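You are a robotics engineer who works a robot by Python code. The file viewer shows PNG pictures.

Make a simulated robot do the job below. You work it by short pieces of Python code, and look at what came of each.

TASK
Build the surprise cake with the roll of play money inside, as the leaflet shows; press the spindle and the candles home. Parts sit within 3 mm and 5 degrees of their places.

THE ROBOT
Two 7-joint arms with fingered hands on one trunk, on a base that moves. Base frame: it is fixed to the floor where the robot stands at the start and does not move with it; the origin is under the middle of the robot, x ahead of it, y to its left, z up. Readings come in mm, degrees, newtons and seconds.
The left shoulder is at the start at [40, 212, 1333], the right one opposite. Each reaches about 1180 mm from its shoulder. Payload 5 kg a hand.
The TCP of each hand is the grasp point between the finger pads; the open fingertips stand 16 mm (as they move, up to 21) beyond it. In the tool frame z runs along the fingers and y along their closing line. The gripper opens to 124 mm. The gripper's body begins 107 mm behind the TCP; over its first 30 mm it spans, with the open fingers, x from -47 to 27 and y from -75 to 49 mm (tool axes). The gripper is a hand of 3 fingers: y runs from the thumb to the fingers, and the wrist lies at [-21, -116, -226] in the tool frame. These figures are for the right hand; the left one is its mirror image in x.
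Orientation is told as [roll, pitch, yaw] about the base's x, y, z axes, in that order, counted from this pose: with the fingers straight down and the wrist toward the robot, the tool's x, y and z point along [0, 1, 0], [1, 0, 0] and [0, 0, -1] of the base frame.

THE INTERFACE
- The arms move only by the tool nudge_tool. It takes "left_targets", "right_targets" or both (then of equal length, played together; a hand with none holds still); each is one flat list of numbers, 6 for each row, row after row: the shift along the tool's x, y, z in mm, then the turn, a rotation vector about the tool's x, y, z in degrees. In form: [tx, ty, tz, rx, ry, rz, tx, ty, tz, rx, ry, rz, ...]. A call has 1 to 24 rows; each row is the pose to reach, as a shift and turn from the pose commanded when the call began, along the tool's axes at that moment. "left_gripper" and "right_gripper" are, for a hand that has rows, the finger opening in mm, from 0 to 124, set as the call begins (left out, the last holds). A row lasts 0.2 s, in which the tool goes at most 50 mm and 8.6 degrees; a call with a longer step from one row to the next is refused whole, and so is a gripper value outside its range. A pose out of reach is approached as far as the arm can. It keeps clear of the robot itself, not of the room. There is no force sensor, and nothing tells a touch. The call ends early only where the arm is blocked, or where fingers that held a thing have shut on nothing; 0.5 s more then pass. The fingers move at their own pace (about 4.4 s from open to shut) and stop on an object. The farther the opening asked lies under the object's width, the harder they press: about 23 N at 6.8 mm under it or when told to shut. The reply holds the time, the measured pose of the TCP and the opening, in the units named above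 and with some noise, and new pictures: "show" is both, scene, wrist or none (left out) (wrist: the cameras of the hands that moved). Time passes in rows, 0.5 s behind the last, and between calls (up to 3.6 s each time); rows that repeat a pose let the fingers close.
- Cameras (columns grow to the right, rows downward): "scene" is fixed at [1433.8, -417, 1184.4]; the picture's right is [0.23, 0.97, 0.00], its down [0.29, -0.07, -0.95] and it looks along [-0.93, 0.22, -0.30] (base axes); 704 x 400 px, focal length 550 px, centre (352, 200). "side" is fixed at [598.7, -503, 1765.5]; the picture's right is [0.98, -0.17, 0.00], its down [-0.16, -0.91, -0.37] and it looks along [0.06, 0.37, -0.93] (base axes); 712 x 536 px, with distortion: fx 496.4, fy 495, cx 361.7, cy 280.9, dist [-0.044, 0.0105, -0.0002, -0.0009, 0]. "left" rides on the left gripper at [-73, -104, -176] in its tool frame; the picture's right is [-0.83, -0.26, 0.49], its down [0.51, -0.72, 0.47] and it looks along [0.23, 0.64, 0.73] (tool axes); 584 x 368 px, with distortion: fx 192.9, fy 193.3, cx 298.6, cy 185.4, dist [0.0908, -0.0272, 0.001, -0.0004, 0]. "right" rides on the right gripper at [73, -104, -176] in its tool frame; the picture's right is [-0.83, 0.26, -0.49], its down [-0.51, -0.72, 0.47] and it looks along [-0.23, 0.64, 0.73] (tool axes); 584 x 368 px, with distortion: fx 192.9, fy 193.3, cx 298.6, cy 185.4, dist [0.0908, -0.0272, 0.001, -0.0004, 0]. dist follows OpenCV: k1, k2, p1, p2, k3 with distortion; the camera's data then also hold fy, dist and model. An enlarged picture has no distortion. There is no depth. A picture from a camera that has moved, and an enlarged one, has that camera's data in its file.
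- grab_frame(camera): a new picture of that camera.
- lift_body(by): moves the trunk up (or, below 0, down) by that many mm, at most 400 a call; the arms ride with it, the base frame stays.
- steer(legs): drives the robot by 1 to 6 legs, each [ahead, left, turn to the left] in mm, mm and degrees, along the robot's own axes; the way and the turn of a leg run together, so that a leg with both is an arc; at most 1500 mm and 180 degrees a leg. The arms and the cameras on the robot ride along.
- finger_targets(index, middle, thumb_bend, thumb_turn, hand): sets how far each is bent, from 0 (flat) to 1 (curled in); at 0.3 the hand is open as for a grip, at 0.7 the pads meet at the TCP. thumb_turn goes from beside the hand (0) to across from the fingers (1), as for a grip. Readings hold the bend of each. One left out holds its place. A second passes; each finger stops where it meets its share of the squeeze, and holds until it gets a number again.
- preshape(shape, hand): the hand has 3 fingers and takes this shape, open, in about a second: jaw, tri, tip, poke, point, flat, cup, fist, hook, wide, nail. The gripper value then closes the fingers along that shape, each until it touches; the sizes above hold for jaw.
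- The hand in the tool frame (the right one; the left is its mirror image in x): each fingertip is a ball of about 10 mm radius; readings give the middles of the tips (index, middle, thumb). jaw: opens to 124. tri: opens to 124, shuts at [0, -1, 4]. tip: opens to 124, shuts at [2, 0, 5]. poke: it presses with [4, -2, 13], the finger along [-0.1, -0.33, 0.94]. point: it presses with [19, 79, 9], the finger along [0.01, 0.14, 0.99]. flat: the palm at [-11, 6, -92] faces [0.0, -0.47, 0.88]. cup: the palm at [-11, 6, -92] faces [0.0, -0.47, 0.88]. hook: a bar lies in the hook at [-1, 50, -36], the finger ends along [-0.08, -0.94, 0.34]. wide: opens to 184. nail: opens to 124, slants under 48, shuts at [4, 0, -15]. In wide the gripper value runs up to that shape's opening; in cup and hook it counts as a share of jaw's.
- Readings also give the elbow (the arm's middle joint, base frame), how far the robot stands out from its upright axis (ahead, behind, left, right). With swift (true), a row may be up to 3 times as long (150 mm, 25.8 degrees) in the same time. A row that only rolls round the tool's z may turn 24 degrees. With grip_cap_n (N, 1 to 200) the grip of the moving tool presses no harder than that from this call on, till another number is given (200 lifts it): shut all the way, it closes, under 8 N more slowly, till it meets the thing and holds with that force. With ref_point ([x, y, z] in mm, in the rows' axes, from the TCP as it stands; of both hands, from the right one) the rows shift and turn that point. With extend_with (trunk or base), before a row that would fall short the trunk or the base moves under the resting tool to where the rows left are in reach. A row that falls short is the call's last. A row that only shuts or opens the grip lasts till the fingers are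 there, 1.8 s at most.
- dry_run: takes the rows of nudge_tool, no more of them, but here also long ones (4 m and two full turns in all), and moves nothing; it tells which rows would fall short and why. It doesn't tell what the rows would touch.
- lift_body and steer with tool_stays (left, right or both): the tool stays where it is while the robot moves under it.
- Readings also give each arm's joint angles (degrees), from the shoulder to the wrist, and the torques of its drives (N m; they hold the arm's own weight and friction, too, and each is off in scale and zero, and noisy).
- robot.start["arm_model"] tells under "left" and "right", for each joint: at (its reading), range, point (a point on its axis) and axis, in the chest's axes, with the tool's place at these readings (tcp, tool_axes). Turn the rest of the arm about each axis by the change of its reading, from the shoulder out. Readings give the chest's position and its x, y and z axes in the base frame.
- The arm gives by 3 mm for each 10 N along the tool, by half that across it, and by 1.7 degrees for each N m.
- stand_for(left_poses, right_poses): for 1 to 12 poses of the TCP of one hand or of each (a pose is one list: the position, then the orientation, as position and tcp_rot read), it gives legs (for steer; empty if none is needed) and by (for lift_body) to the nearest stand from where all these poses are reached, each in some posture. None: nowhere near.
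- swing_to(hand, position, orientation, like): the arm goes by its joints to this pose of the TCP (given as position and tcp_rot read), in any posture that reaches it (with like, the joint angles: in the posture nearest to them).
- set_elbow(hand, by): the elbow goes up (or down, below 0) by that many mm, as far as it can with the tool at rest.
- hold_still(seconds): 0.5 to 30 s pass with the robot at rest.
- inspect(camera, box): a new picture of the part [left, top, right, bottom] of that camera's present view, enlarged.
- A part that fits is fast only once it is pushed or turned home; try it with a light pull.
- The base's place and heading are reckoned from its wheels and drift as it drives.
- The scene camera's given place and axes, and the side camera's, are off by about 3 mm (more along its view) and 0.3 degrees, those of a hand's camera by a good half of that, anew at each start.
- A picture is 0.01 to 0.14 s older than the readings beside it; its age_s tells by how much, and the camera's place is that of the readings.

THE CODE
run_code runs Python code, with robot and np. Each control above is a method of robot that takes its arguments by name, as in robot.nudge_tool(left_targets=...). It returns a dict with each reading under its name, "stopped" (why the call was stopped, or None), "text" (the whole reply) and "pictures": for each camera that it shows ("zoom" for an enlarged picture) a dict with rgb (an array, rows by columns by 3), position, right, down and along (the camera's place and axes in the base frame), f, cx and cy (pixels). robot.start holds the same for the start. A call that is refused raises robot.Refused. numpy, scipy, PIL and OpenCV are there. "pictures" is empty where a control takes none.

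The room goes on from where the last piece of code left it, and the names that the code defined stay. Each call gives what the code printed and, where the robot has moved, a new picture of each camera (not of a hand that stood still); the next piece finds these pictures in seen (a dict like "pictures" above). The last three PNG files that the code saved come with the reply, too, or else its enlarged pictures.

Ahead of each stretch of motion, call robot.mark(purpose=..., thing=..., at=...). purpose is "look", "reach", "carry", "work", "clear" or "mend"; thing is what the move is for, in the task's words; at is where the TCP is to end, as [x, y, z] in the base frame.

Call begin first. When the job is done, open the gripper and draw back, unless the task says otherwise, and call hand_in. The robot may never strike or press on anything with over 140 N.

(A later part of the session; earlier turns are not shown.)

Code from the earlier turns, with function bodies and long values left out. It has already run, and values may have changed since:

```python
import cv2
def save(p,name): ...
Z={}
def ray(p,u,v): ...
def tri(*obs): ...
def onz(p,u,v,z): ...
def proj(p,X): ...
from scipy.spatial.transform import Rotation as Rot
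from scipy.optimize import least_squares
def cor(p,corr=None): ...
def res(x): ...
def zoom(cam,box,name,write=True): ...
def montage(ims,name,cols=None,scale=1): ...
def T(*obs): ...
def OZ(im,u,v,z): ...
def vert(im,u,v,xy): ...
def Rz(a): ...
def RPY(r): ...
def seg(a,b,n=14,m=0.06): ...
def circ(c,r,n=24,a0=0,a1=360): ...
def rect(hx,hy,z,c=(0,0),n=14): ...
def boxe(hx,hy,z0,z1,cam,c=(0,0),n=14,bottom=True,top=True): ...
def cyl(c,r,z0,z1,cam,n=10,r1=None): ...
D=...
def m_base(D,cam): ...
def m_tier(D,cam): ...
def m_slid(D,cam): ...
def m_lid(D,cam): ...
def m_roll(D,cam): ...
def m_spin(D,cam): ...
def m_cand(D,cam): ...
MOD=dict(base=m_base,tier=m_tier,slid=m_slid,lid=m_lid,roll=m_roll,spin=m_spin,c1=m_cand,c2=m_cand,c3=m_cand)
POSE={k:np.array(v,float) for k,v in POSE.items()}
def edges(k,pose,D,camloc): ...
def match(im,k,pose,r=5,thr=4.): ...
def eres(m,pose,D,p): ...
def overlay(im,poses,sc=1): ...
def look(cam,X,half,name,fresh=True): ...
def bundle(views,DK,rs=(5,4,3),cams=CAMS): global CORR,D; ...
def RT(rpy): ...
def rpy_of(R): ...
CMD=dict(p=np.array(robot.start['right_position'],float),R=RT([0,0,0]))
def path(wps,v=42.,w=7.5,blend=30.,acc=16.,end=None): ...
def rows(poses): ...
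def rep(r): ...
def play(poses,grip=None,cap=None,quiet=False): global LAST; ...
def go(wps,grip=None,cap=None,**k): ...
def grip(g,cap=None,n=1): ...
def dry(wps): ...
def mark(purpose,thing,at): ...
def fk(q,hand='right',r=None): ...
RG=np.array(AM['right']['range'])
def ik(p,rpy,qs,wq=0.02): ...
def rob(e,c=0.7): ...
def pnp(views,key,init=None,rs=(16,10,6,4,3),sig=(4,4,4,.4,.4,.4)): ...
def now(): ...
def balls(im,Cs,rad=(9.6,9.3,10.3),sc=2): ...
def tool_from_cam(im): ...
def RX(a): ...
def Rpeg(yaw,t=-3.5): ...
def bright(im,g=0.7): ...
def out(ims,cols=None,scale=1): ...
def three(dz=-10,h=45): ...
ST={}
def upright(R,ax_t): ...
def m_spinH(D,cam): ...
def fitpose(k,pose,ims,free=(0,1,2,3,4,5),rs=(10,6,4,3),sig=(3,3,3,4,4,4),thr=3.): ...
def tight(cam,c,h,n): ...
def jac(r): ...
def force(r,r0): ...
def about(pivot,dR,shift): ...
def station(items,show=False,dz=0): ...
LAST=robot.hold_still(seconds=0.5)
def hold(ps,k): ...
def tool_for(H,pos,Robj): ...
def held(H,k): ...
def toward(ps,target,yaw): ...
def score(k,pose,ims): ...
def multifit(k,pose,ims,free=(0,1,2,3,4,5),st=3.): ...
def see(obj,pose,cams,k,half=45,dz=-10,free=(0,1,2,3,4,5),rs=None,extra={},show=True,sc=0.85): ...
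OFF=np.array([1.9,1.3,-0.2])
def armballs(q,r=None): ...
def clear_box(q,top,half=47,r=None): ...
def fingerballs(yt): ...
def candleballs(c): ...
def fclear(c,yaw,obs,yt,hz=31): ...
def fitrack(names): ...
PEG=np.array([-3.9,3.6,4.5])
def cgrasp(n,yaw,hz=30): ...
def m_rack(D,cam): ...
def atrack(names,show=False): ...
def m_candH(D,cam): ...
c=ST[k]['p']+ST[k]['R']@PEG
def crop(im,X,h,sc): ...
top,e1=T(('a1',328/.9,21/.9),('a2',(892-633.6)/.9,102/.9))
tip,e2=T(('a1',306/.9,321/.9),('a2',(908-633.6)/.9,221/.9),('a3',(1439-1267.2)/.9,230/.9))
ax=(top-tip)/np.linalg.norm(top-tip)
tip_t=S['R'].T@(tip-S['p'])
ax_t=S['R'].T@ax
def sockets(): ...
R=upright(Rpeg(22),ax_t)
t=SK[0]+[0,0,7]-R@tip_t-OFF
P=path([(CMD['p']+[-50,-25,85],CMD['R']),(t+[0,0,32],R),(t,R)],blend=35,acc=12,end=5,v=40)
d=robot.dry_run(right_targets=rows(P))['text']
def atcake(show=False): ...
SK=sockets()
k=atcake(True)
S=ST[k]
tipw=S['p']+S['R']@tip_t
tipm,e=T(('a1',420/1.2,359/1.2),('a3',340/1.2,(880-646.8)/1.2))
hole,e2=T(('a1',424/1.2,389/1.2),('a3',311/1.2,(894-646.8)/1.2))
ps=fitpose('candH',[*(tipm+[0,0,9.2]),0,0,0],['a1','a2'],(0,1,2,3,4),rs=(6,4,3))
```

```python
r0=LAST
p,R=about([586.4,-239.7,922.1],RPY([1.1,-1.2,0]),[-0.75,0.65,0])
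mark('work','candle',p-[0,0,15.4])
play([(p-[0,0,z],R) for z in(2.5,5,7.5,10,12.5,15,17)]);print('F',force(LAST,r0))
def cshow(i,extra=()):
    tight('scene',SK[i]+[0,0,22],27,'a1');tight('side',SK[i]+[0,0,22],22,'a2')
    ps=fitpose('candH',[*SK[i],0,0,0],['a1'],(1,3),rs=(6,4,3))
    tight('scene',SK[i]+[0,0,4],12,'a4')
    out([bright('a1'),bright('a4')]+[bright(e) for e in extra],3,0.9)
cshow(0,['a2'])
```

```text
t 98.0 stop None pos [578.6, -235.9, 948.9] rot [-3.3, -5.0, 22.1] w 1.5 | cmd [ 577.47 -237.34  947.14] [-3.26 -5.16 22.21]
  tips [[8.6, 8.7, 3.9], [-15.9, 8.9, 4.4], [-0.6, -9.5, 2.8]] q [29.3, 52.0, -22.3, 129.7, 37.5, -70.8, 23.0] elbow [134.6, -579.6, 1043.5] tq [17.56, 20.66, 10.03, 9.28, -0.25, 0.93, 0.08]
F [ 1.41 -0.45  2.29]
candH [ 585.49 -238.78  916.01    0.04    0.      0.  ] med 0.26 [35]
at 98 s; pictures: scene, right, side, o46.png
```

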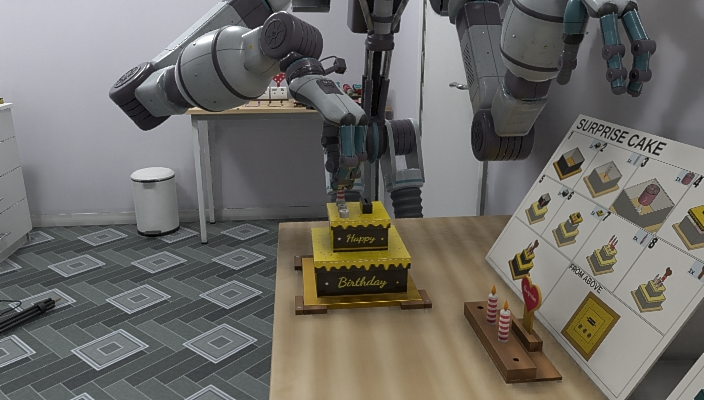

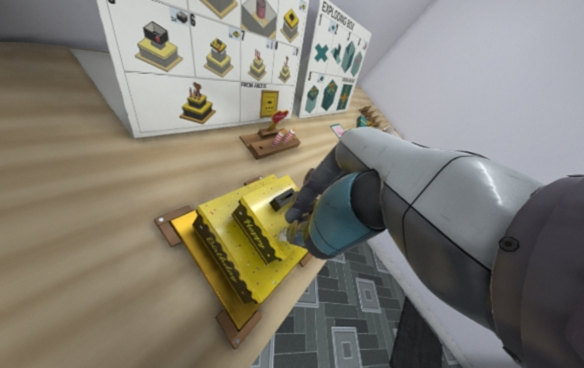

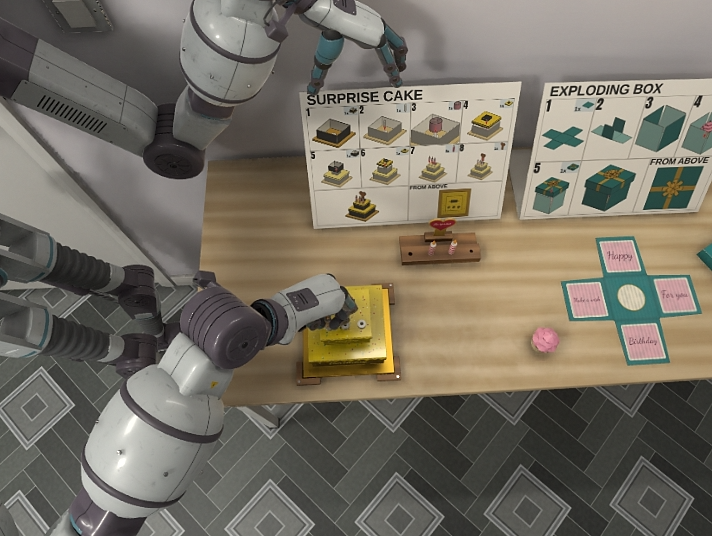

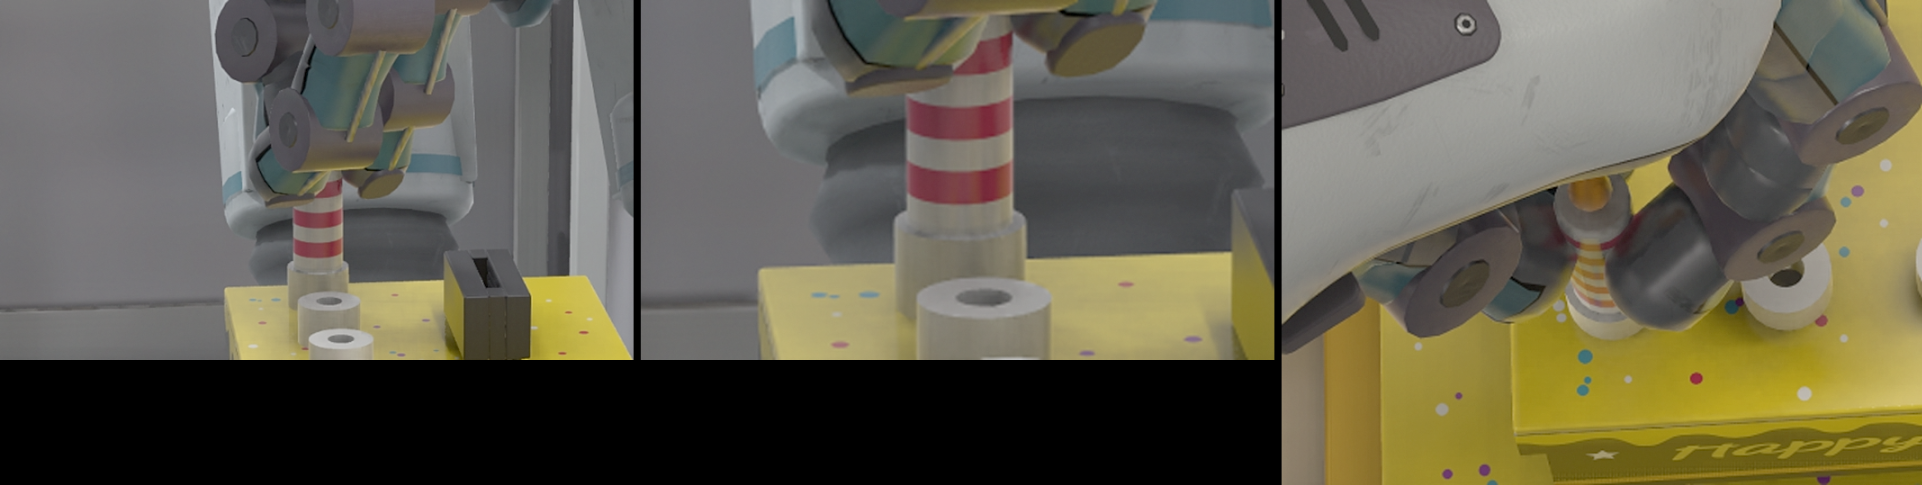

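```python
def lidz():
    look('scene',POSE['slid'][:3],45,'v1');look('side',POSE['slid'][:3],70,'v2')
    return fitpose('slid',POSE['slid'],['v1','v2'],rs=(10,7,4,3))
def presspull(i,r0,more=4.,up=3.6):
    p,R=CMD['p'].copy(),CMD['R']
    play([(p-[0,0,z],R) for z in(more/2,more)]);print('F press',force(LAST,r0));tight('scene',SK[i]+[0,0,2],14,'a5')
    play([(p+[0,0,z],R) for z in(0,up)]);print('F pull',force(LAST,r0));tight('scene',SK[i]+[0,0,2],14,'a6');lidz()
    out([bright('a5'),bright('a6')]);return p
pin=presspull(0,r0)
```

```text
t 98.6 stop None pos [578.4, -235.8, 948.4] rot [-3.4, -5.2, 22.1] w 1.4 | cmd [ 577.47 -237.34  943.14] [-3.26 -5.16 22.21]
  tips [[7.5, 8.3, 4.1], [-16.4, 9.8, 5.0], [-0.6, -9.5, 2.8]] q [29.1, 52.0, -22.3, 129.6, 37.4, -70.6, 23.0] elbow [137.3, -581.5, 1042.0] tq [13.49, 19.42, 9.73, 6.42, -0.03, 0.28, 0.12]
F press [ 0.34 -0.5   8.64]
t 99.5 stop None pos [577.3, -236.4, 950.3] rot [-3.2, -4.9, 22.1] w 2.6 | cmd [ 577.47 -237.34  950.74] [-3.26 -5.16 22.21]
  tips [[9.3, 8.3, 4.0], [-16.4, 9.8, 5.0], [1.3, -9.2, 2.0]] q [29.7, 52.5, -22.7, 129.8, 37.8, -70.7, 23.5] elbow [139.9, -584.6, 1048.4] tq [21.52, 21.48, 13.34, 9.48, -0.46, 1.38, 0.24]
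F pull [ 1.29  0.43 -2.59]
slid [ 616.45 -218.63  906.59   -0.67    0.76   -6.61] med 0.35 [187, 135]
at 100 s; pictures: scene, side, o47.png
```

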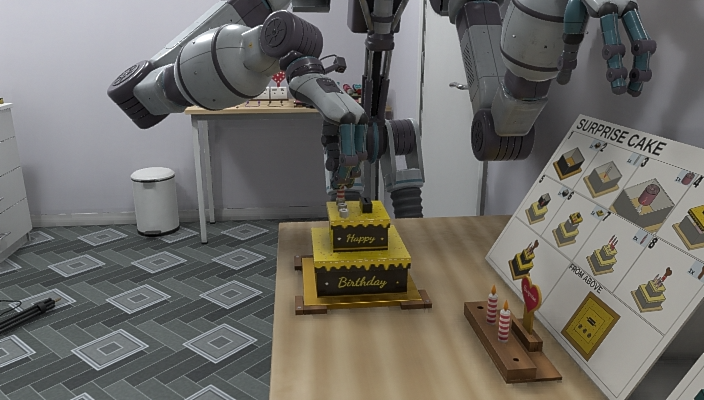

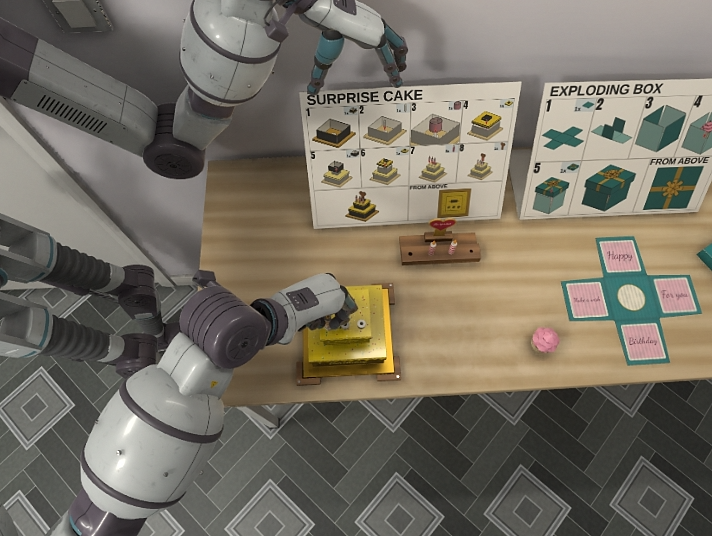

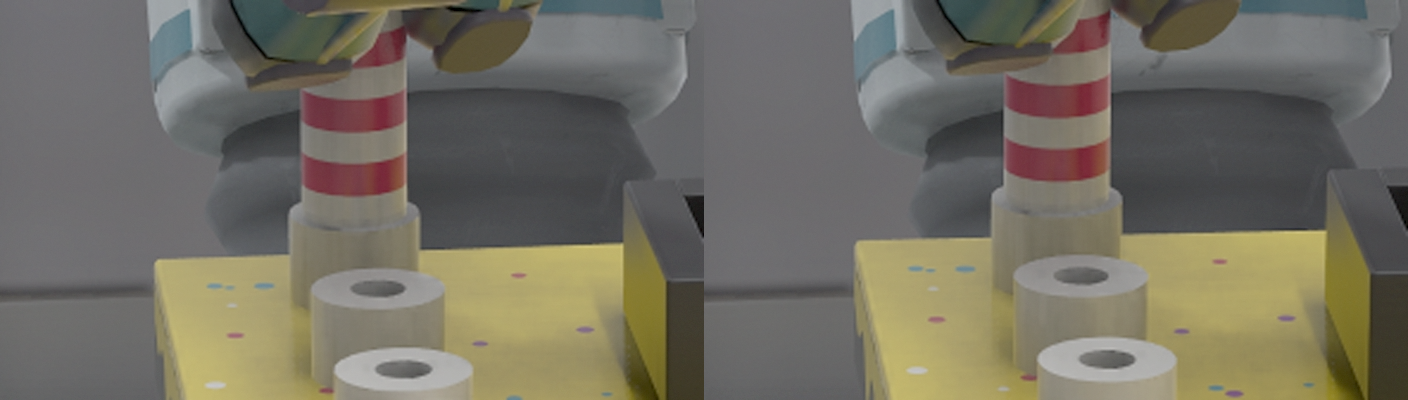

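```python
def letgo(pin,up=55):
    R=CMD['R'];p=pin+[0.3,0,0.5]
    play([(p,R)],quiet=True)
    mark('clear','candle',p+[0,0,up])
    grip(22)
    assert LAST['right_width']>12
    go([(p+[0,0,up],R)],v=24,acc=8,end=12)
letgo(pin)
def ik2(p,R,qs,ez):
    def f(q):
        a,Rq,J=fk(q);return np.concatenate([a-p,5*np.degrees(Rot.from_matrix(Rq@R.T).as_rotvec()),[0.3*(J[3][2]-ez)],0.002*(q-qs)])
    s=least_squares(f,np.clip(qs,RG[:,0]+1,RG[:,1]-1),bounds=(RG[:,0],RG[:,1]));return s.x
def clear_c(q,idx,r=None):
    O=np.concatenate([candleballs(SK[i]) for i in idx])
    return round(min((np.linalg.norm(O[:,:3]-c,axis=1)-O[:,3]-rad).min() for c,rad in armballs(q,r))),clear_box(q,922,r=r)
qn=np.array(LAST['right_joint angles'])
for n,yaw,idx in[('c2',33,[0]),('c1',0,[0,1])]:
    g,Rg=cgrasp(n,yaw)
    for ez in(1000,1030,1080,1130,1180):
        q=ik2(g,Rg,np.array([60,30,-45,80,40,-55,0.]),ez);print(n,ez,q.round(),fk(q)[2][3].round(),clear_c(q,idx))
lidz();tight('scene',SK[0]+[0,0,22],27,'a1');out([bright('a1')])
```

```text
t 101.3 stop None pos [576.9, -237.1, 947.8] rot [-3.2, -4.9, 22.1] w 22.8 | cmd [ 577.77 -237.34  947.64] [-3.26 -5.16 22.21]
  tips [[8.9, 21.2, 4.7], [-16.0, 20.6, 5.5], [-0.9, -22.1, 3.6]] q [29.5, 52.4, -22.8, 129.6, 37.6, -70.4, 23.4] elbow [139.3, -583.3, 1042.6] tq [19.12, 20.66, 13.94, 9.24, -0.56, 1.23, 0.05]
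t 102.5 stop None pos [577.8, -236.4, 1002.5] rot [-3.2, -4.9, 22.2] w 22.7 | cmd [ 577.77 -237.34 1002.64] [-3.26 -5.16 22.21]
  tips [[8.2, 20.0, 5.0], [-16.0, 20.6, 5.5], [-0.9, -22.1, 3.6]] q [34.4, 53.3, -21.3, 132.1, 42.3, -76.0, 24.4] elbow [163.1, -588.5, 1062.3] tq [21.58, 19.62, 13.22, 8.4, -0.64, 1.2, 0.13]
c2 1000 [ 56.  19. -35.  75.  40. -59.  -7.] [ 355. -351. 1000.] (-24, 19)
c2 1030 [ 61.  24. -46.  75.  45. -54.  -1.] [ 369. -384. 1030.] (-7, 34)
c2 1080 [ 68.  29. -61.  75.  51. -47.   7.] [ 390. -418. 1080.] (19, 55)
c2 1130 [ 77.  32. -76.  75.  56. -41.  14.] [ 411. -436. 1130.] (42, 75)
c2 1180 [ 85.  33. -90.  75.  60. -34.  21.] [ 431. -442. 1180.] (64, 91)
c1 1000 [ 56.  23. -48.  88.  14. -70.  45.] [ 345. -373. 1000.] (-14, 23)
c1 1030 [ 61.  26. -56.  88.  17. -69.  51.] [ 362. -396. 1030.] (-10, 35)
c1 1080 [ 69.  30. -69.  88.  22. -66.  60.] [ 389. -421. 1080.] (5, 55)
c1 1130 [ 77.  32. -82.  88.  26. -62.  68.] [ 413. -434. 1130.] (24, 75)
c1 1180 [ 86.  32. -94.  88.  30. -59.  76.] [ 435. -435. 1180.] (45, 90)
slid [ 619.1  -217.3   905.63    0.03    0.13   -6.59] med 0.28 [188, 154]
at 103 s; pictures: scene, right, side, o48.png
```

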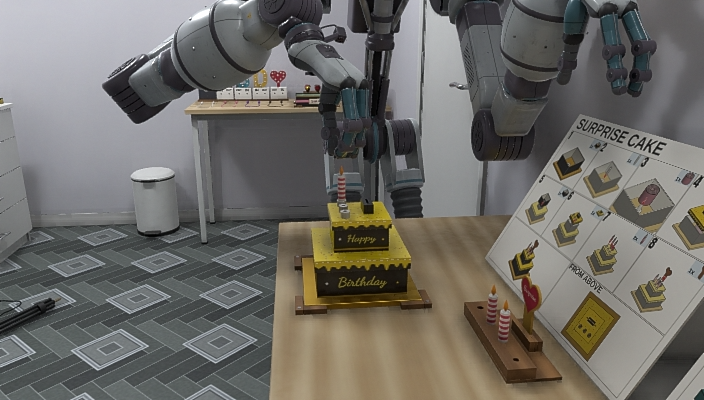

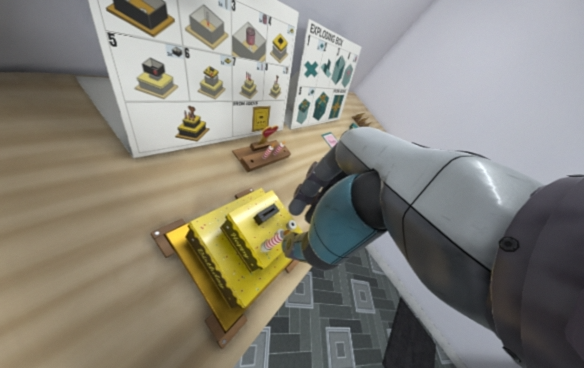

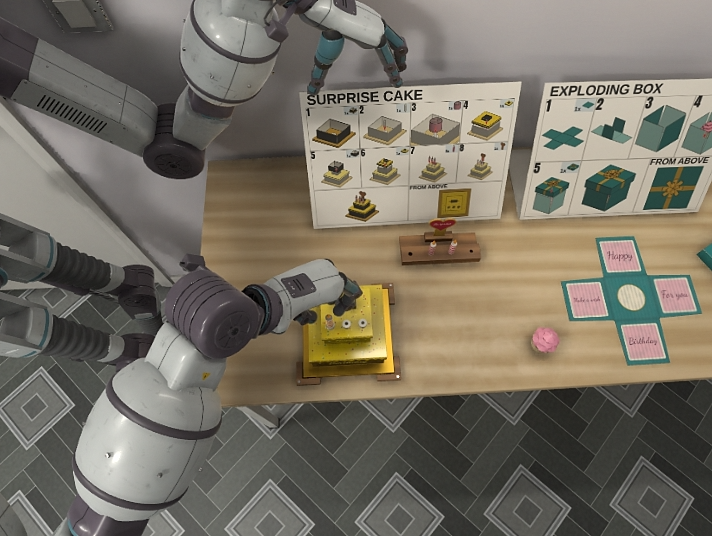

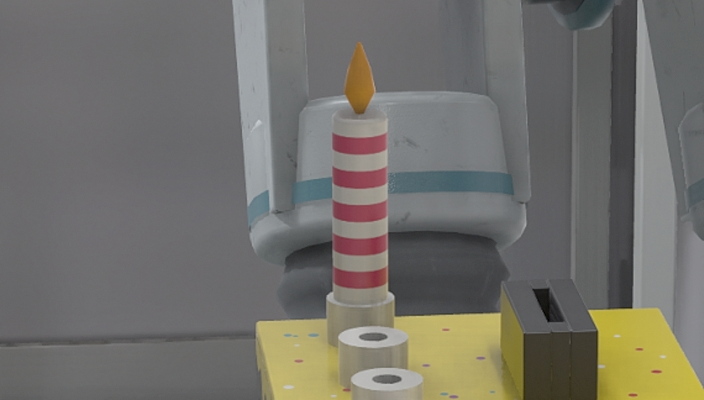

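```python
POSE['slid']=see('slid',POSE['slid'],['scene','side'],k,half=70,dz=-3,show=False);SK=sockets()
POSE['lid']=see('lid',POSE['lid'],['scene','side'],k,half=100,free=(0,1,5),show=False)
fitrack(['c1','c2'])
def swingcheck(q1,idx):
    qn=np.array(LAST['right_joint angles']);O=np.concatenate([candleballs(SK[i]) for i in idx]);F=fingerballs(21);b=fk(qn)[0]-CMD['p']-OFF
    for t in(0,.03,.06,.1,.15,.2,.3,.5,.7,.85,1):
        q=qn+t*(q1-qn);p,R,_=fk(q);p=p-b;W=F[:,:3]@R.T+p
        print(t,p.round(),'fingers',round((np.linalg.norm(W[:,None]-O[None,:,:3],axis=2)-F[:,3:]-O[None,:,3]).min()),'arm',clear_c(q,idx))
g,Rg=cgrasp('c2',33);hv=g+[-8,-4,105]
q1=ik2(hv,Rg,np.array([80,33,-70,80,55,-50,15.]),1175);print(q1);swingcheck(q1,[0])
```

```text
slid best [ 619.17 -217.27  905.64    0.      0.12   -6.63] [275, 275, 275, 199, 128, 125, 119, 90, 73]
lid best [ 618.12 -217.71  852.57   -0.27    0.13   -6.93] [190, 190, 190, 180, 133, 130, 130, 129, 128]
c1 [823.35 -79.75 799.9    0.     0.     0.  ] med 0.27 [32, 32, 32]
c2 [867.12 -85.15 799.9    0.     0.     0.  ] med 0.28 [32, 31, 32]
[ 82.32  36.13 -74.08  84.02  58.36 -48.91  16.51]
0 [ 580. -236. 1002.] fingers 22 arm (219, 251)
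0.03 [ 588. -230.  998.] fingers 16 arm (212, 245)
0.06 [ 596. -224.  994.] fingers 9 arm (203, 238)
0.1 [ 607. -215.  989.] fingers 7 arm (192, 230)
0.15 [ 621. -205.  983.] fingers 16 arm (180, 219)
0.2 [ 634. -194.  977.] fingers 26 arm (168, 206)
0.3 [ 660. -173.  967.] fingers 54 arm (148, 183)
0.5 [ 713. -133.  949.] fingers 110 arm (117, 152)
0.7 [ 766. -104.  937.] fingers 167 arm (99, 141)
0.85 [808. -91. 935.] fingers 209 arm (103, 146)
1 [854. -89. 940.] fingers 248 arm (120, 161)
at 103 s; pictures: 471_zoom.png, 473_zoom.png, 474_zoom.png
```

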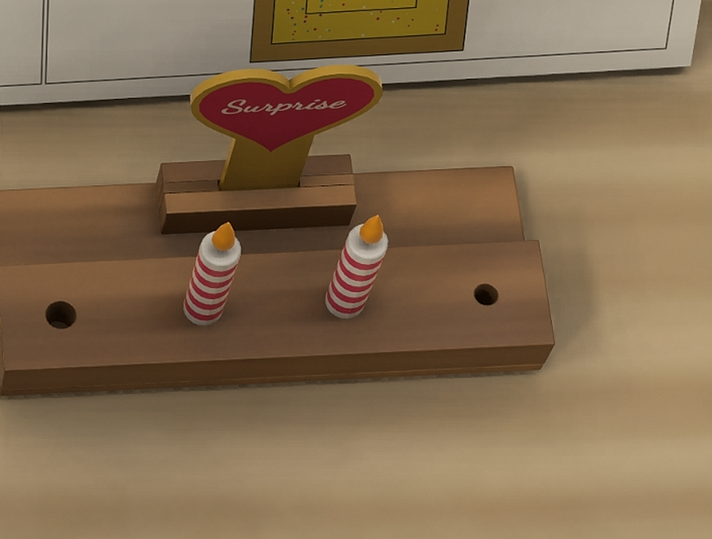

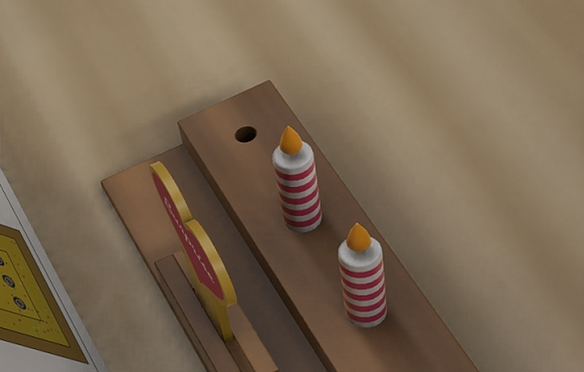

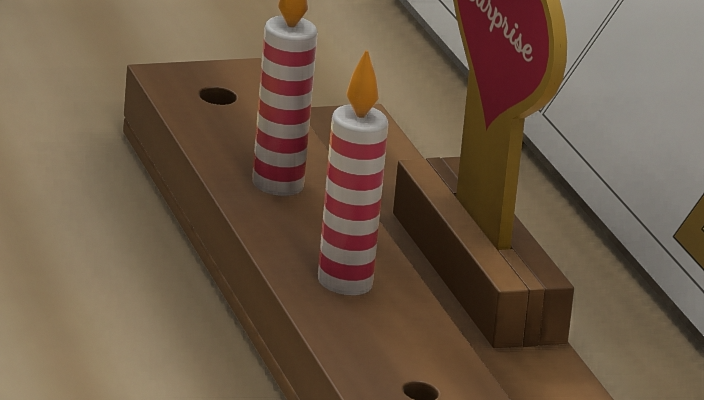

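```python
def swing(p,R,q):
    global LAST
    LAST=robot.swing_to(hand='right',position=[float(x) for x in p],orientation=[float(x) for x in rpy_of(R)],like=[float(x) for x in q])
    CMD['p']=np.array(p,float);CMD['R']=R;rep(LAST);assert not LAST['stopped']
mark('reach','candle',g)
p,R=CMD['p'].copy(),CMD['R']
play([(p+d,R) for d in np.array([[10,7,5],[32,22,7],[52,36,5]])],quiet=True)
hv=g+[-4,-2,85];q1=ik2(hv,Rg,q1,1175)
swing(hv,Rg,q1)
go([(g+[0,0,46],Rg)],v=16,acc=10,end=7)
print(clear_c(LAST['right_joint angles'],[0]))
k=atrack(['c1','c2']);off=ST[k]['p']-CMD['p']
three(-25,55)
```

```text
t 106.5 stop None pos [854.6, -87.1, 918.7] rot [-1.5, -4.7, 33.4] w 22.6 | cmd [855.73 -87.24 919.2 ] [-1.43 -4.57 33.1 ]
  tips [[8.2, 20.0, 5.0], [-16.0, 20.6, 5.5], [-0.9, -22.1, 3.6]] q [81.0, 35.1, -73.9, 82.2, 57.7, -47.4, 15.5] elbow [414.4, -459.3, 1163.3] tq [43.25, 4.79, 16.46, 4.77, -0.09, 1.62, 0.16]
t 107.7 stop None pos [859.4, -84.0, 880.2] rot [-1.5, -4.8, 33.4] w 22.6 | cmd [859.73 -85.24 880.2 ] [-1.43 -4.57 33.1 ]
  tips [[8.2, 20.0, 5.0], [-16.0, 20.6, 5.5], [-0.9, -22.1, 3.6]] q [78.7, 33.6, -74.1, 79.1, 56.5, -44.6, 14.4] elbow [412.7, -446.2, 1146.6] tq [43.13, 5.88, 16.44, 6.17, -0.22, 1.42, 0.09]
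(74, 111)
right30 [ 0.78 -2.51 -1.42 -0.1   0.16 -0.08] med 0.33 167
  tool [861.59 -82.6  879.99] [-1.35 -4.65 33.37] minus cmd [ 1.86  2.65 -0.21] [ 0.08 -0.08  0.27]
at 108 s; pictures: scene, right, side, o49.png
```

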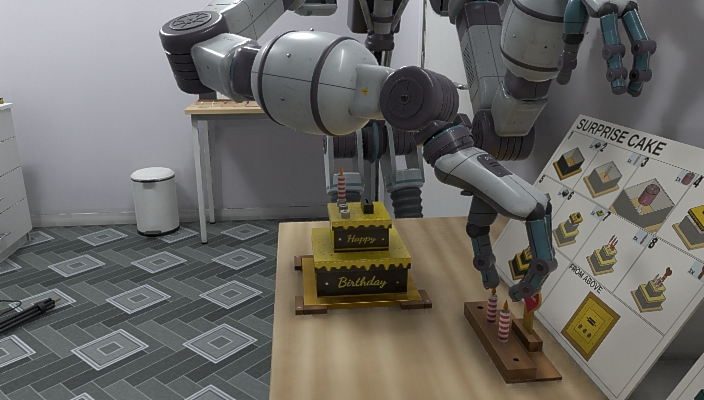

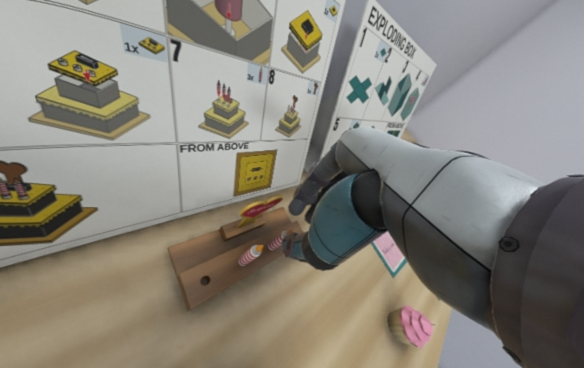

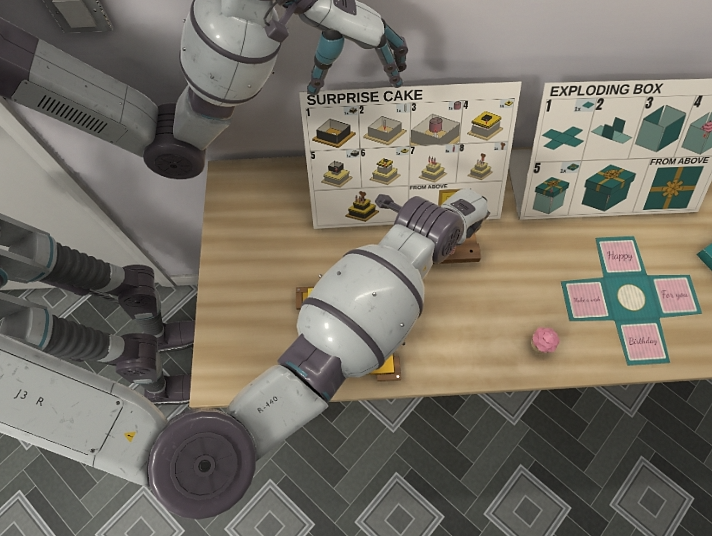

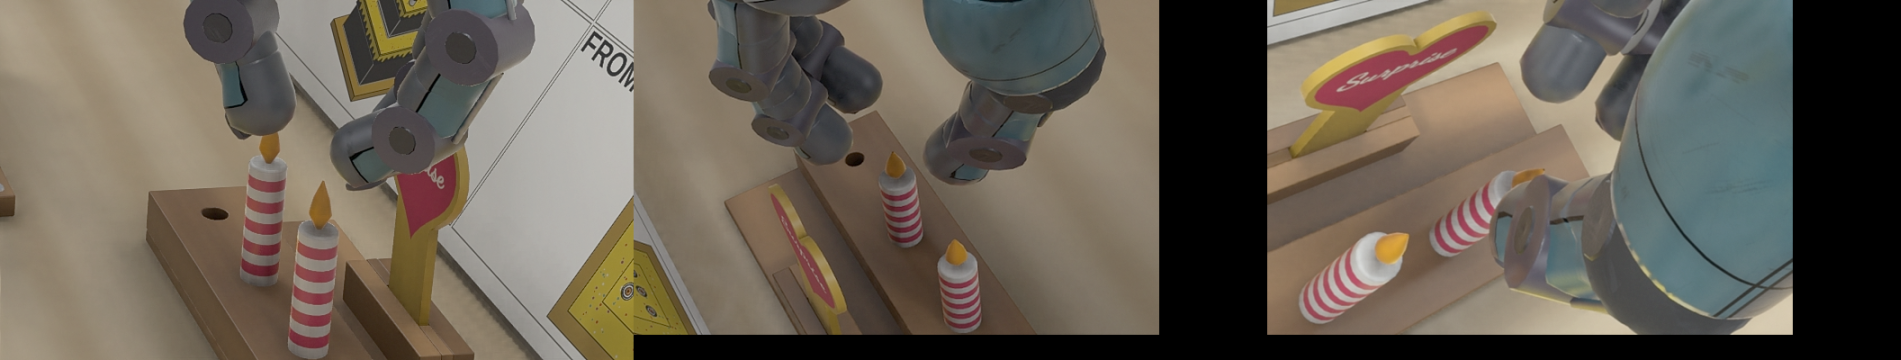

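```python
r0=LAST
g2=g+0.6*(OFF-off)*[1,1,0]-0.4*Rg[:,0]
go([(g2,Rg)],v=13,acc=7,end=5);print('F',force(LAST,r0),clear_c(LAST['right_joint angles'],[0]))
k=atrack(['c1','c2']);S=ST[k];print('candle in tool',S['R'].T@(POSE['c2'][:3]+[0,0,30]-S['p']))
three(-5,40)
```

```text
t 109.1 stop None pos [860.2, -86.6, 834.5] rot [-1.5, -4.7, 33.2] w 22.6 | cmd [859.97 -86.39 834.21] [-1.43 -4.57 33.1 ]
  tips [[8.2, 20.0, 5.0], [-16.0, 20.6, 5.5], [-0.9, -22.1, 3.6]] q [76.7, 32.4, -75.5, 75.6, 55.8, -40.7, 13.4] elbow [408.1, -436.5, 1128.5] tq [44.37, 5.74, 15.92, 7.18, -0.37, 1.47, 0.12]
F [ 0.3   0.12 -1.04] (42, 75)
right31 [-0.38 -1.8  -1.53 -0.19  0.09 -0.08] med 0.27 153
  tool [862.31 -84.73 833.89] [-1.43 -4.66 33.36] minus cmd [ 2.35  1.66 -0.32] [ 0.01 -0.09  0.26]
candle in tool [-2.89  3.44  4.36]
at 109 s; pictures: scene, right, side, o50.png
```

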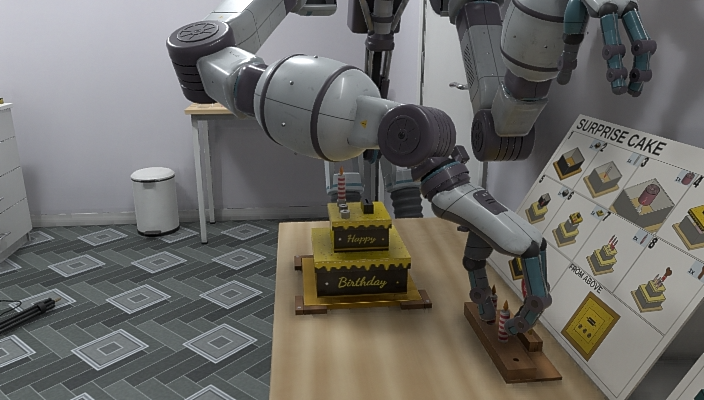

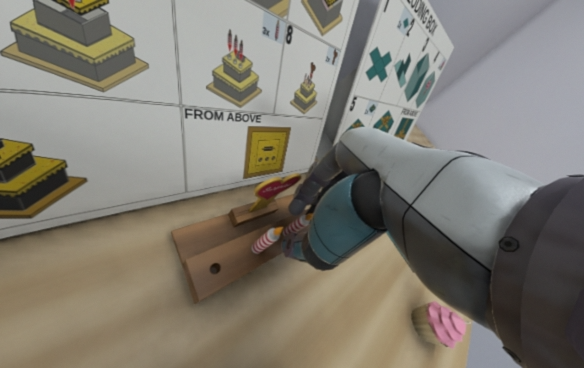

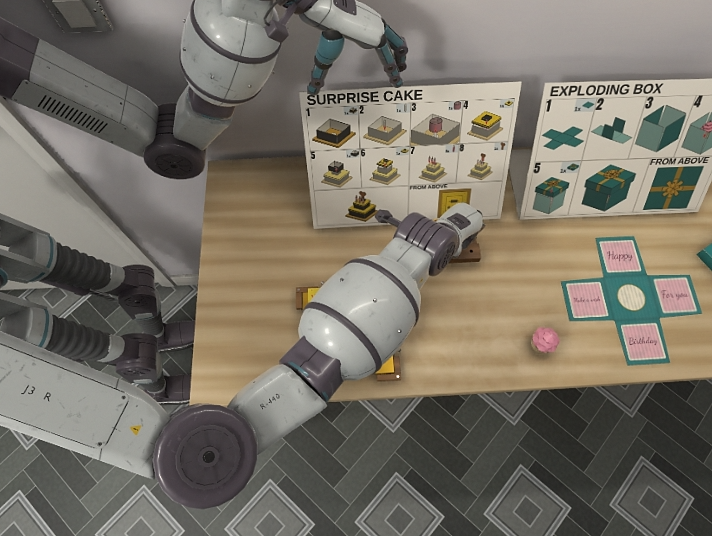

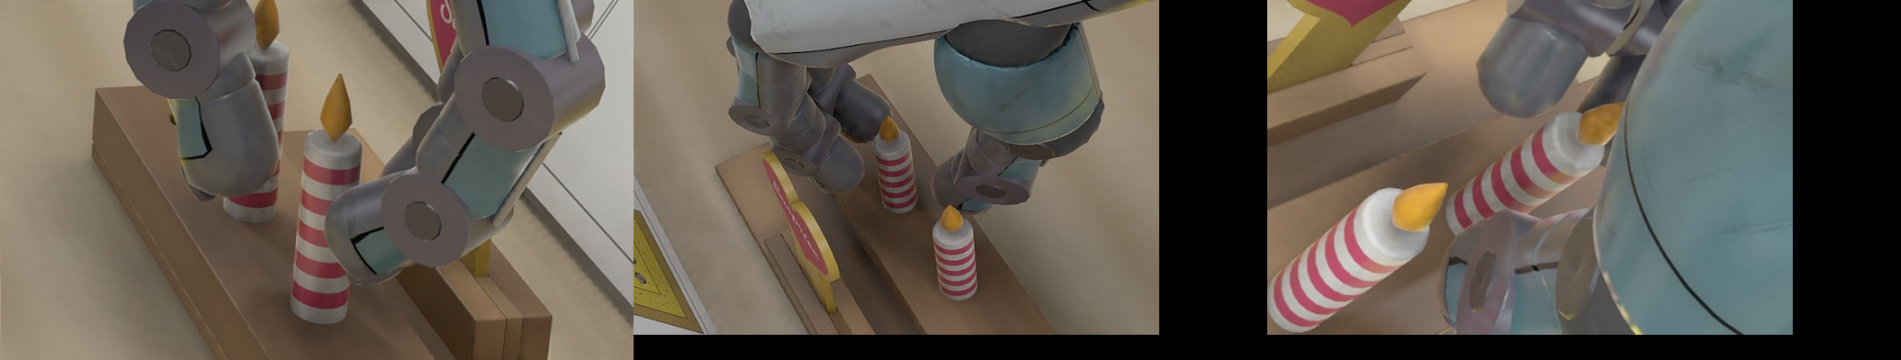

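```python
def takecandle(i,rest,up=(3,8,15,28,44,60,72,78)):
    global k,ps,c
    r0=LAST;grip(0,cap=14);print('F',force(LAST,r0))
    mark('carry','candle',SK[i]+[-5,0,34])
    p,R=CMD['p'].copy(),CMD['R']
    play([(p+[0,0,z],R) for z in up])
    k=atrack(rest);c=ST[k]['p']+ST[k]['R']@PEG
    for cam,n in(('scene','a1'),('left','a2'),('right','a3')): look(cam,c-[0,0,5],36 if cam=='scene' else 24,n)
    Z['a3']['cam']=k
    ps=fitpose('candH',[*(c-[0,0,28]),0,0,0],['a1','a2'],(0,1,2,3,4),rs=(10,6,4,3))
    out([bright(i) for i in('a1','a2','a3')]+[bright(overlay(i,{'candH':ps})) for i in('a1','a2','a3')],3,0.9)
takecandle(1,['c1'])
```

```text
t 110.8 stop None pos [859.6, -84.5, 836.0] rot [-1.5, -4.8, 33.2] w 0.1 | cmd [859.97 -86.39 834.21] [-1.43 -4.57 33.1 ]
  tips [[7.6, 3.9, 4.7], [-15.8, 10.1, 5.2], [0.8, -10.0, 2.3]] q [76.7, 32.4, -75.5, 75.6, 55.8, -40.7, 13.4] elbow [408.1, -436.5, 1128.5] tq [43.36, 4.61, 16.44, 7.0, -0.24, 1.3, 0.22]
F [ 0.62 -0.28  0.47]
t 112.9 stop None pos [860.4, -87.3, 912.1] rot [-1.5, -4.8, 33.2] w 0.1 | cmd [859.97 -86.39 912.21] [-1.43 -4.57 33.1 ]
  tips [[7.9, 4.0, 4.3], [-15.8, 10.1, 5.2], [0.8, -10.0, 2.3]] q [80.2, 34.5, -73.1, 81.1, 57.4, -47.2, 14.5] elbow [417.4, -455.6, 1154.8] tq [43.18, 4.63, 16.96, 4.69, -0.17, 1.23, 0.18]
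right32 [-0.3  -2.28 -0.45 -0.2   0.2  -0.03] med 0.32 138
  tool [862.2  -84.95 912.08] [-1.42 -4.67 33.29] minus cmd [ 2.23  1.44 -0.13] [ 0.01 -0.1   0.19]
candH [869.11 -86.87 878.62   2.73  -1.11   0.  ] med 0.45 [47, 25]
at 113 s; pictures: scene, right, side, o51.png
```

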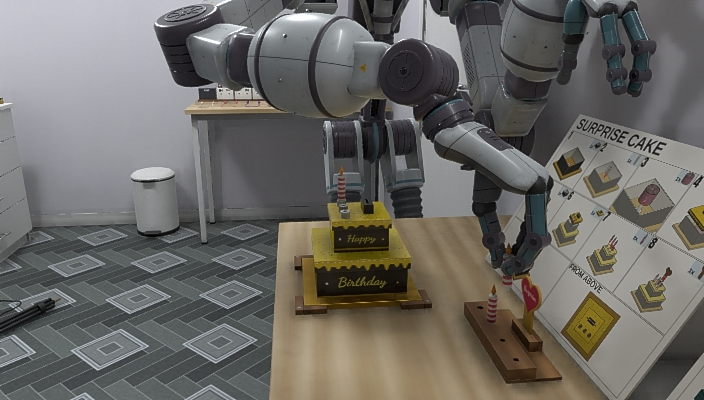

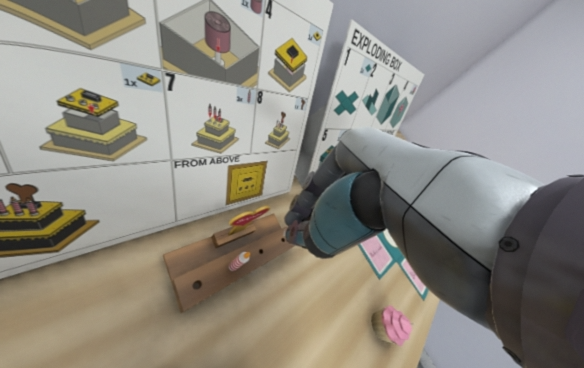

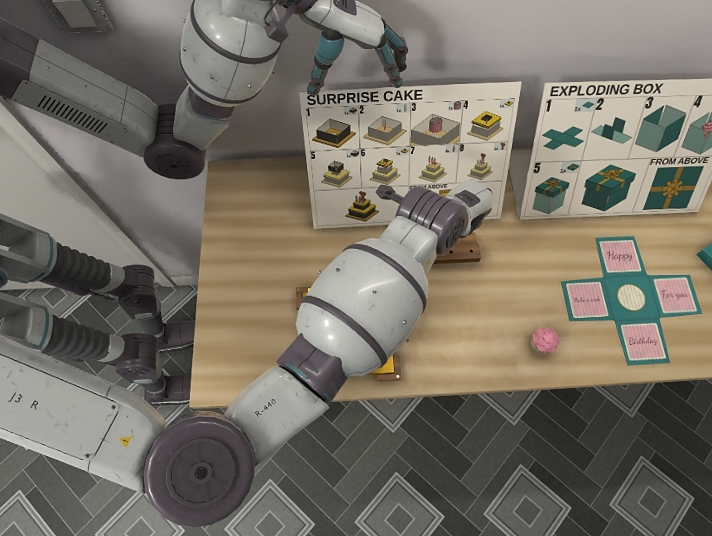

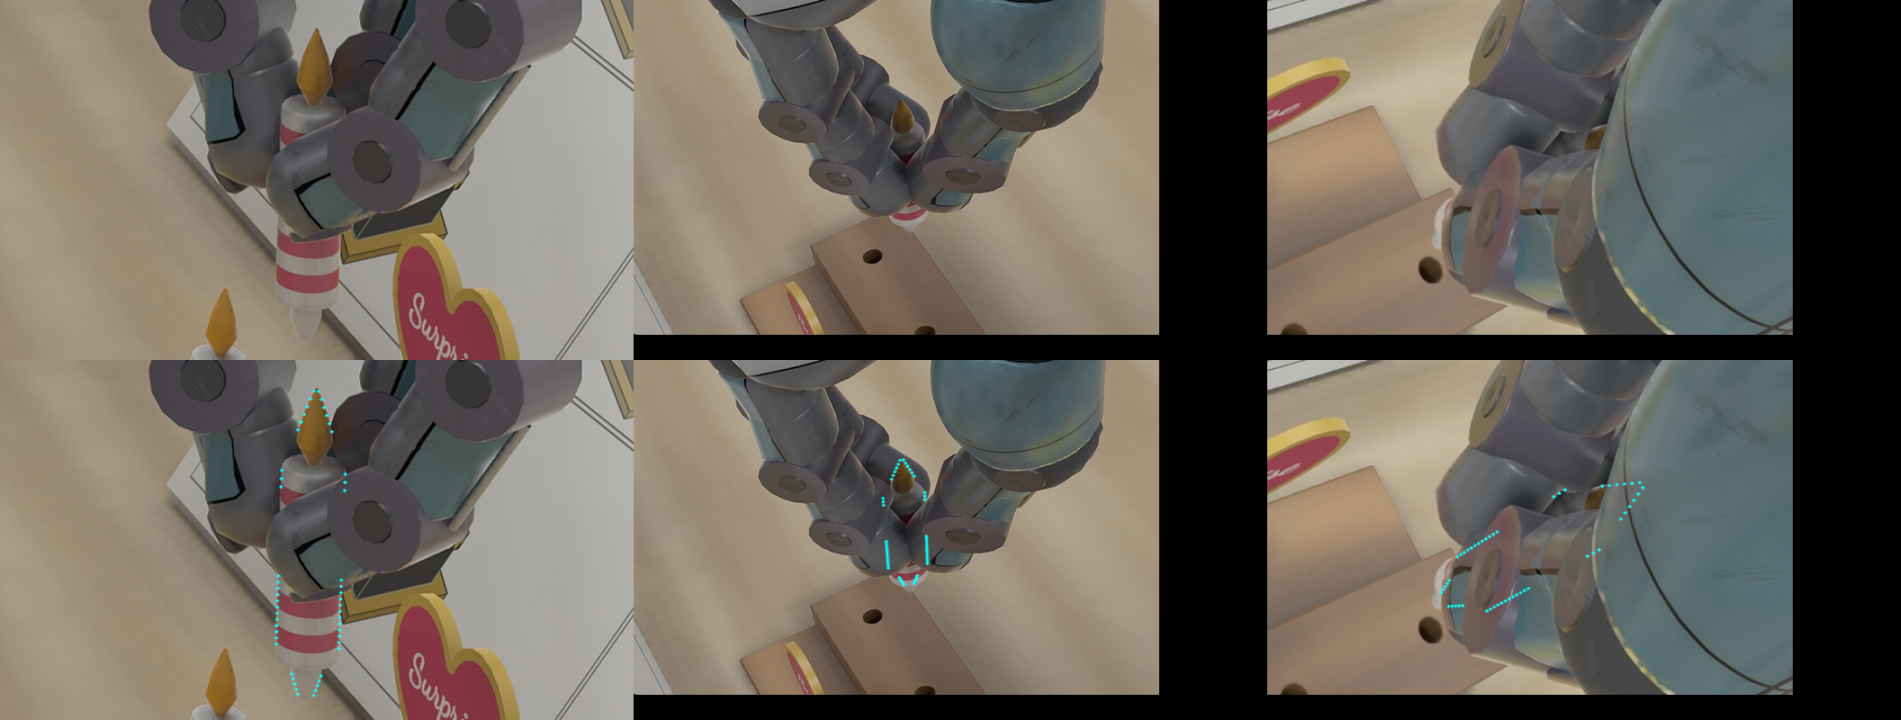

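```python
top,e1=T(('a1',316/.9,28/.9),('a2',(902-633.6)/.9,99/.9));tip,e2=T(('a1',305/.9,335/.9),('a2',(910-633.6)/.9,228/.9),('a3',(1438-1267.2)/.9,241/.9))
print(top,e1,tip,e2,np.linalg.norm(top-tip))
def carrycandle(i,top,tip,yaw=57):
    global k,tip_t,ax_t,SK,tipw
    S=ST[k];ax=(top-tip)/np.linalg.norm(top-tip);tip_t=S['R'].T@(tip-S['p']);ax_t=S['R'].T@ax;print(tip_t,ax_t)
    R=upright(Rpeg(yaw),ax_t);t=SK[i]+[0,0,7]-R@tip_t-OFF;print(t,rpy_of(R))
    P=path([(CMD['p']+[-50,-35,70],CMD['R']),(t+[8,0,40],R),(t+[0,0,12],R),(t,R)],blend=30,acc=12,end=5,v=40)
    d=robot.dry_run(right_targets=rows(P))['text'];print(d[:30],len(P));assert d.startswith('every')
    play(P)
    k=atcake();S=ST[k];tipw=S['p']+S['R']@tip_t;print('pred tip',tipw,'socket',SK[i],'axis',np.degrees((S['R']@ax_t)[:2]))
    tight('scene',tipw+[0,0,26],27,'a1');look('right',tipw+[0,0,5],20,'a3');Z['a3']['cam']=k
    out([bright(i) for i in('a1','a3')],2,1.35)
carrycandle(1,top,tip)
```

```text
[867.77 -89.58 935.97] [0.1, 0.1] [868.07 -85.99 869.16] [0.2, 0.2, 0.1] 66.90059948825281
[-3.03  0.83 43.22] [-0.07  0.05 -1.  ]
[ 607.96 -241.67  965.96] [-3.84 -2.76 57.21]
every row is in reach
right fi 15
t 116.3 stop None pos [607.3, -241.0, 967.1] rot [-4.0, -2.9, 57.2] w 0.1 | cmd [ 607.96 -241.67  965.96] [-3.84 -2.76 57.21]
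  tips [[8.7, 3.5, 4.1], [-15.9, 10.6, 5.9], [-0.5, -9.4, 2.6]] q [75.7, 69.2, -72.3, 116.9, 80.4, -44.9, -14.1] elbow [215.6, -649.1, 1236.8] tq [25.61, 13.21, 17.49, 3.55, 0.17, 1.28, 0.21]
right33 [ 2.58  0.56 -2.55 -0.1   0.07 -0.03] med 0.48 394
  tool [ 608.9  -240.81  967.07] [-3.84 -2.73 57.28] minus cmd [0.94 0.86 1.1 ] [-0.    0.04  0.07]
pred tip [ 615.43 -241.59  924.24] socket [ 616.4  -241.14  915.94] axis [0.02 0.03]
at 116 s; pictures: scene, right, side, o52.png
```

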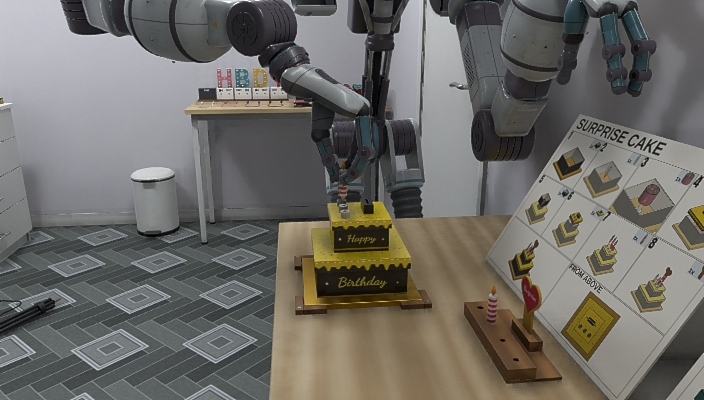

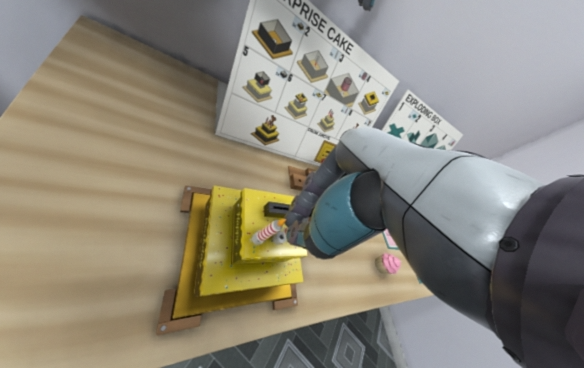

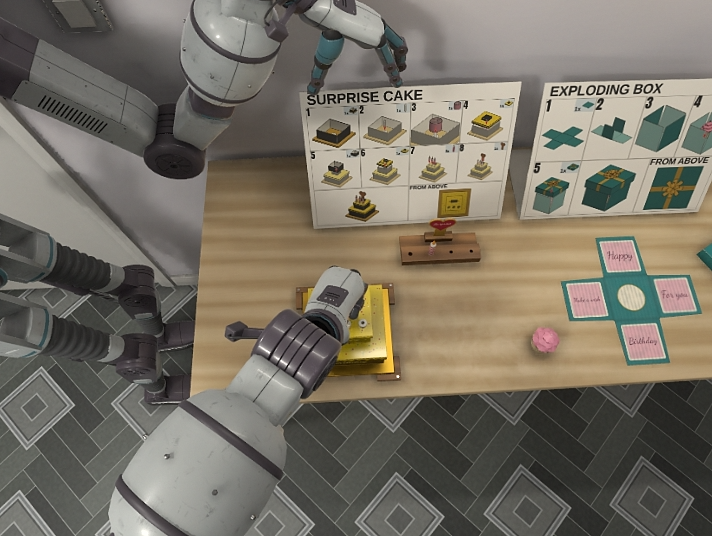

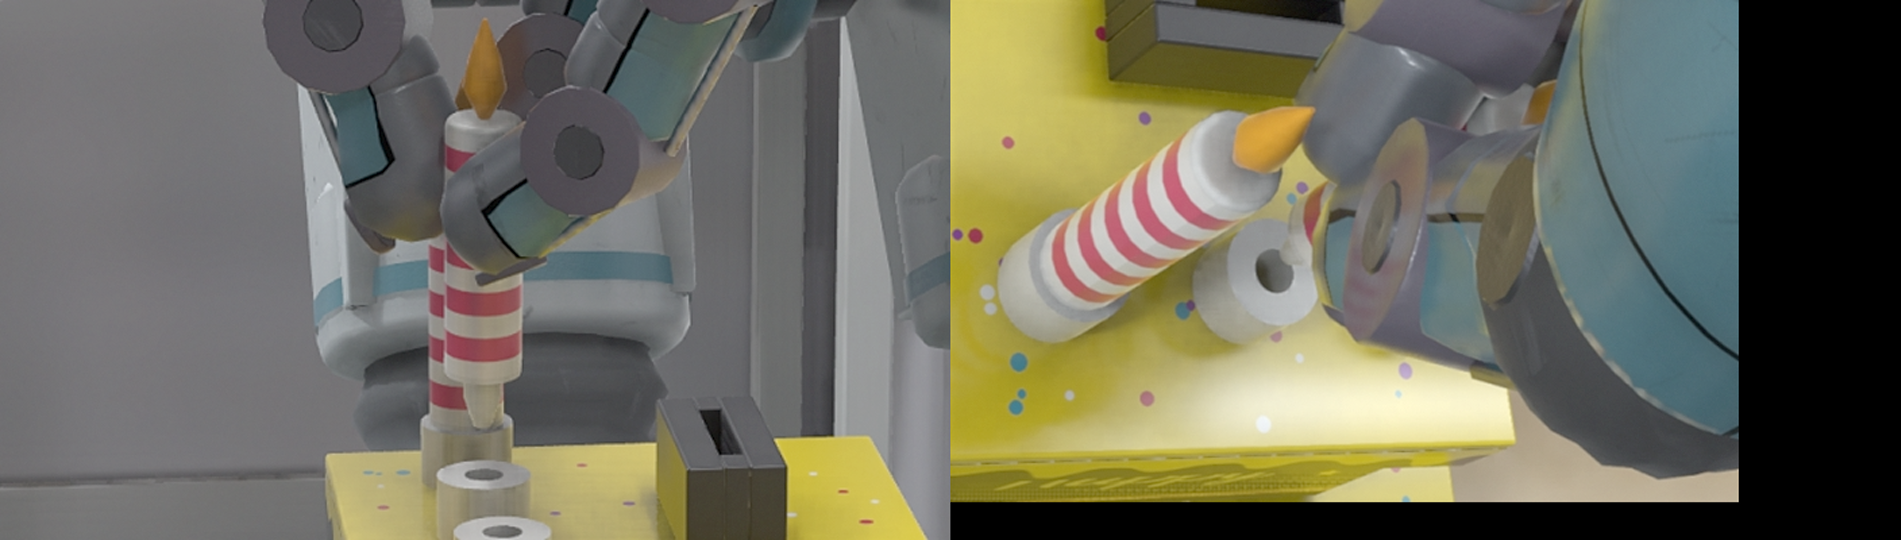

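```python
tipm,e=T(('a1',484/1.35,427/1.35),('a3',(1290-950.4)/1.35,253/1.35));hole,e2=T(('a1',484/1.35,474/1.35),('a3',(1274-950.4)/1.35,271/1.35))
print(tipm,e,hole,e2,'flame',OZ('a1',486/1.35,17/1.35,tipm[2]+67))
def m_candR(D,cam): return cyl((0,0),6.05,0,41,cam,20)+cyl((0,0),1.5,-9.2,-4,cam,4,2.9)+cyl((0,0),3.4,48,57.5,cam,6,0.3)+[circ((0,0,0),6.05,24),circ((0,0,-9.2),1.4,8),circ((0,0,47.5),3.4,14)]
MOD['candR']=m_candR
def cpose(tip,rx,ry): return np.array([*(tip+RPY([rx,ry,0])@[0,0,9.2]),rx,ry,0])
tight('right',tipm+[0,0,32],16,'a4');Z['a4']['cam']=k
out([bright('a4')]+[bright(overlay('a4',{'candR':cpose(tipm,0,ry)})) for ry in(0,3)]+[bright(overlay('a1',{'candR':cpose(tipm,0,0)}))],2,1.3)
```

```text
[ 614.81 -240.71  923.26] [0.1, 0.1] [ 616.47 -241.16  915.93] [0.2, 0.2] flame [ 615.32 -240.16  990.26]
at 116 s; pictures: o53.png
```

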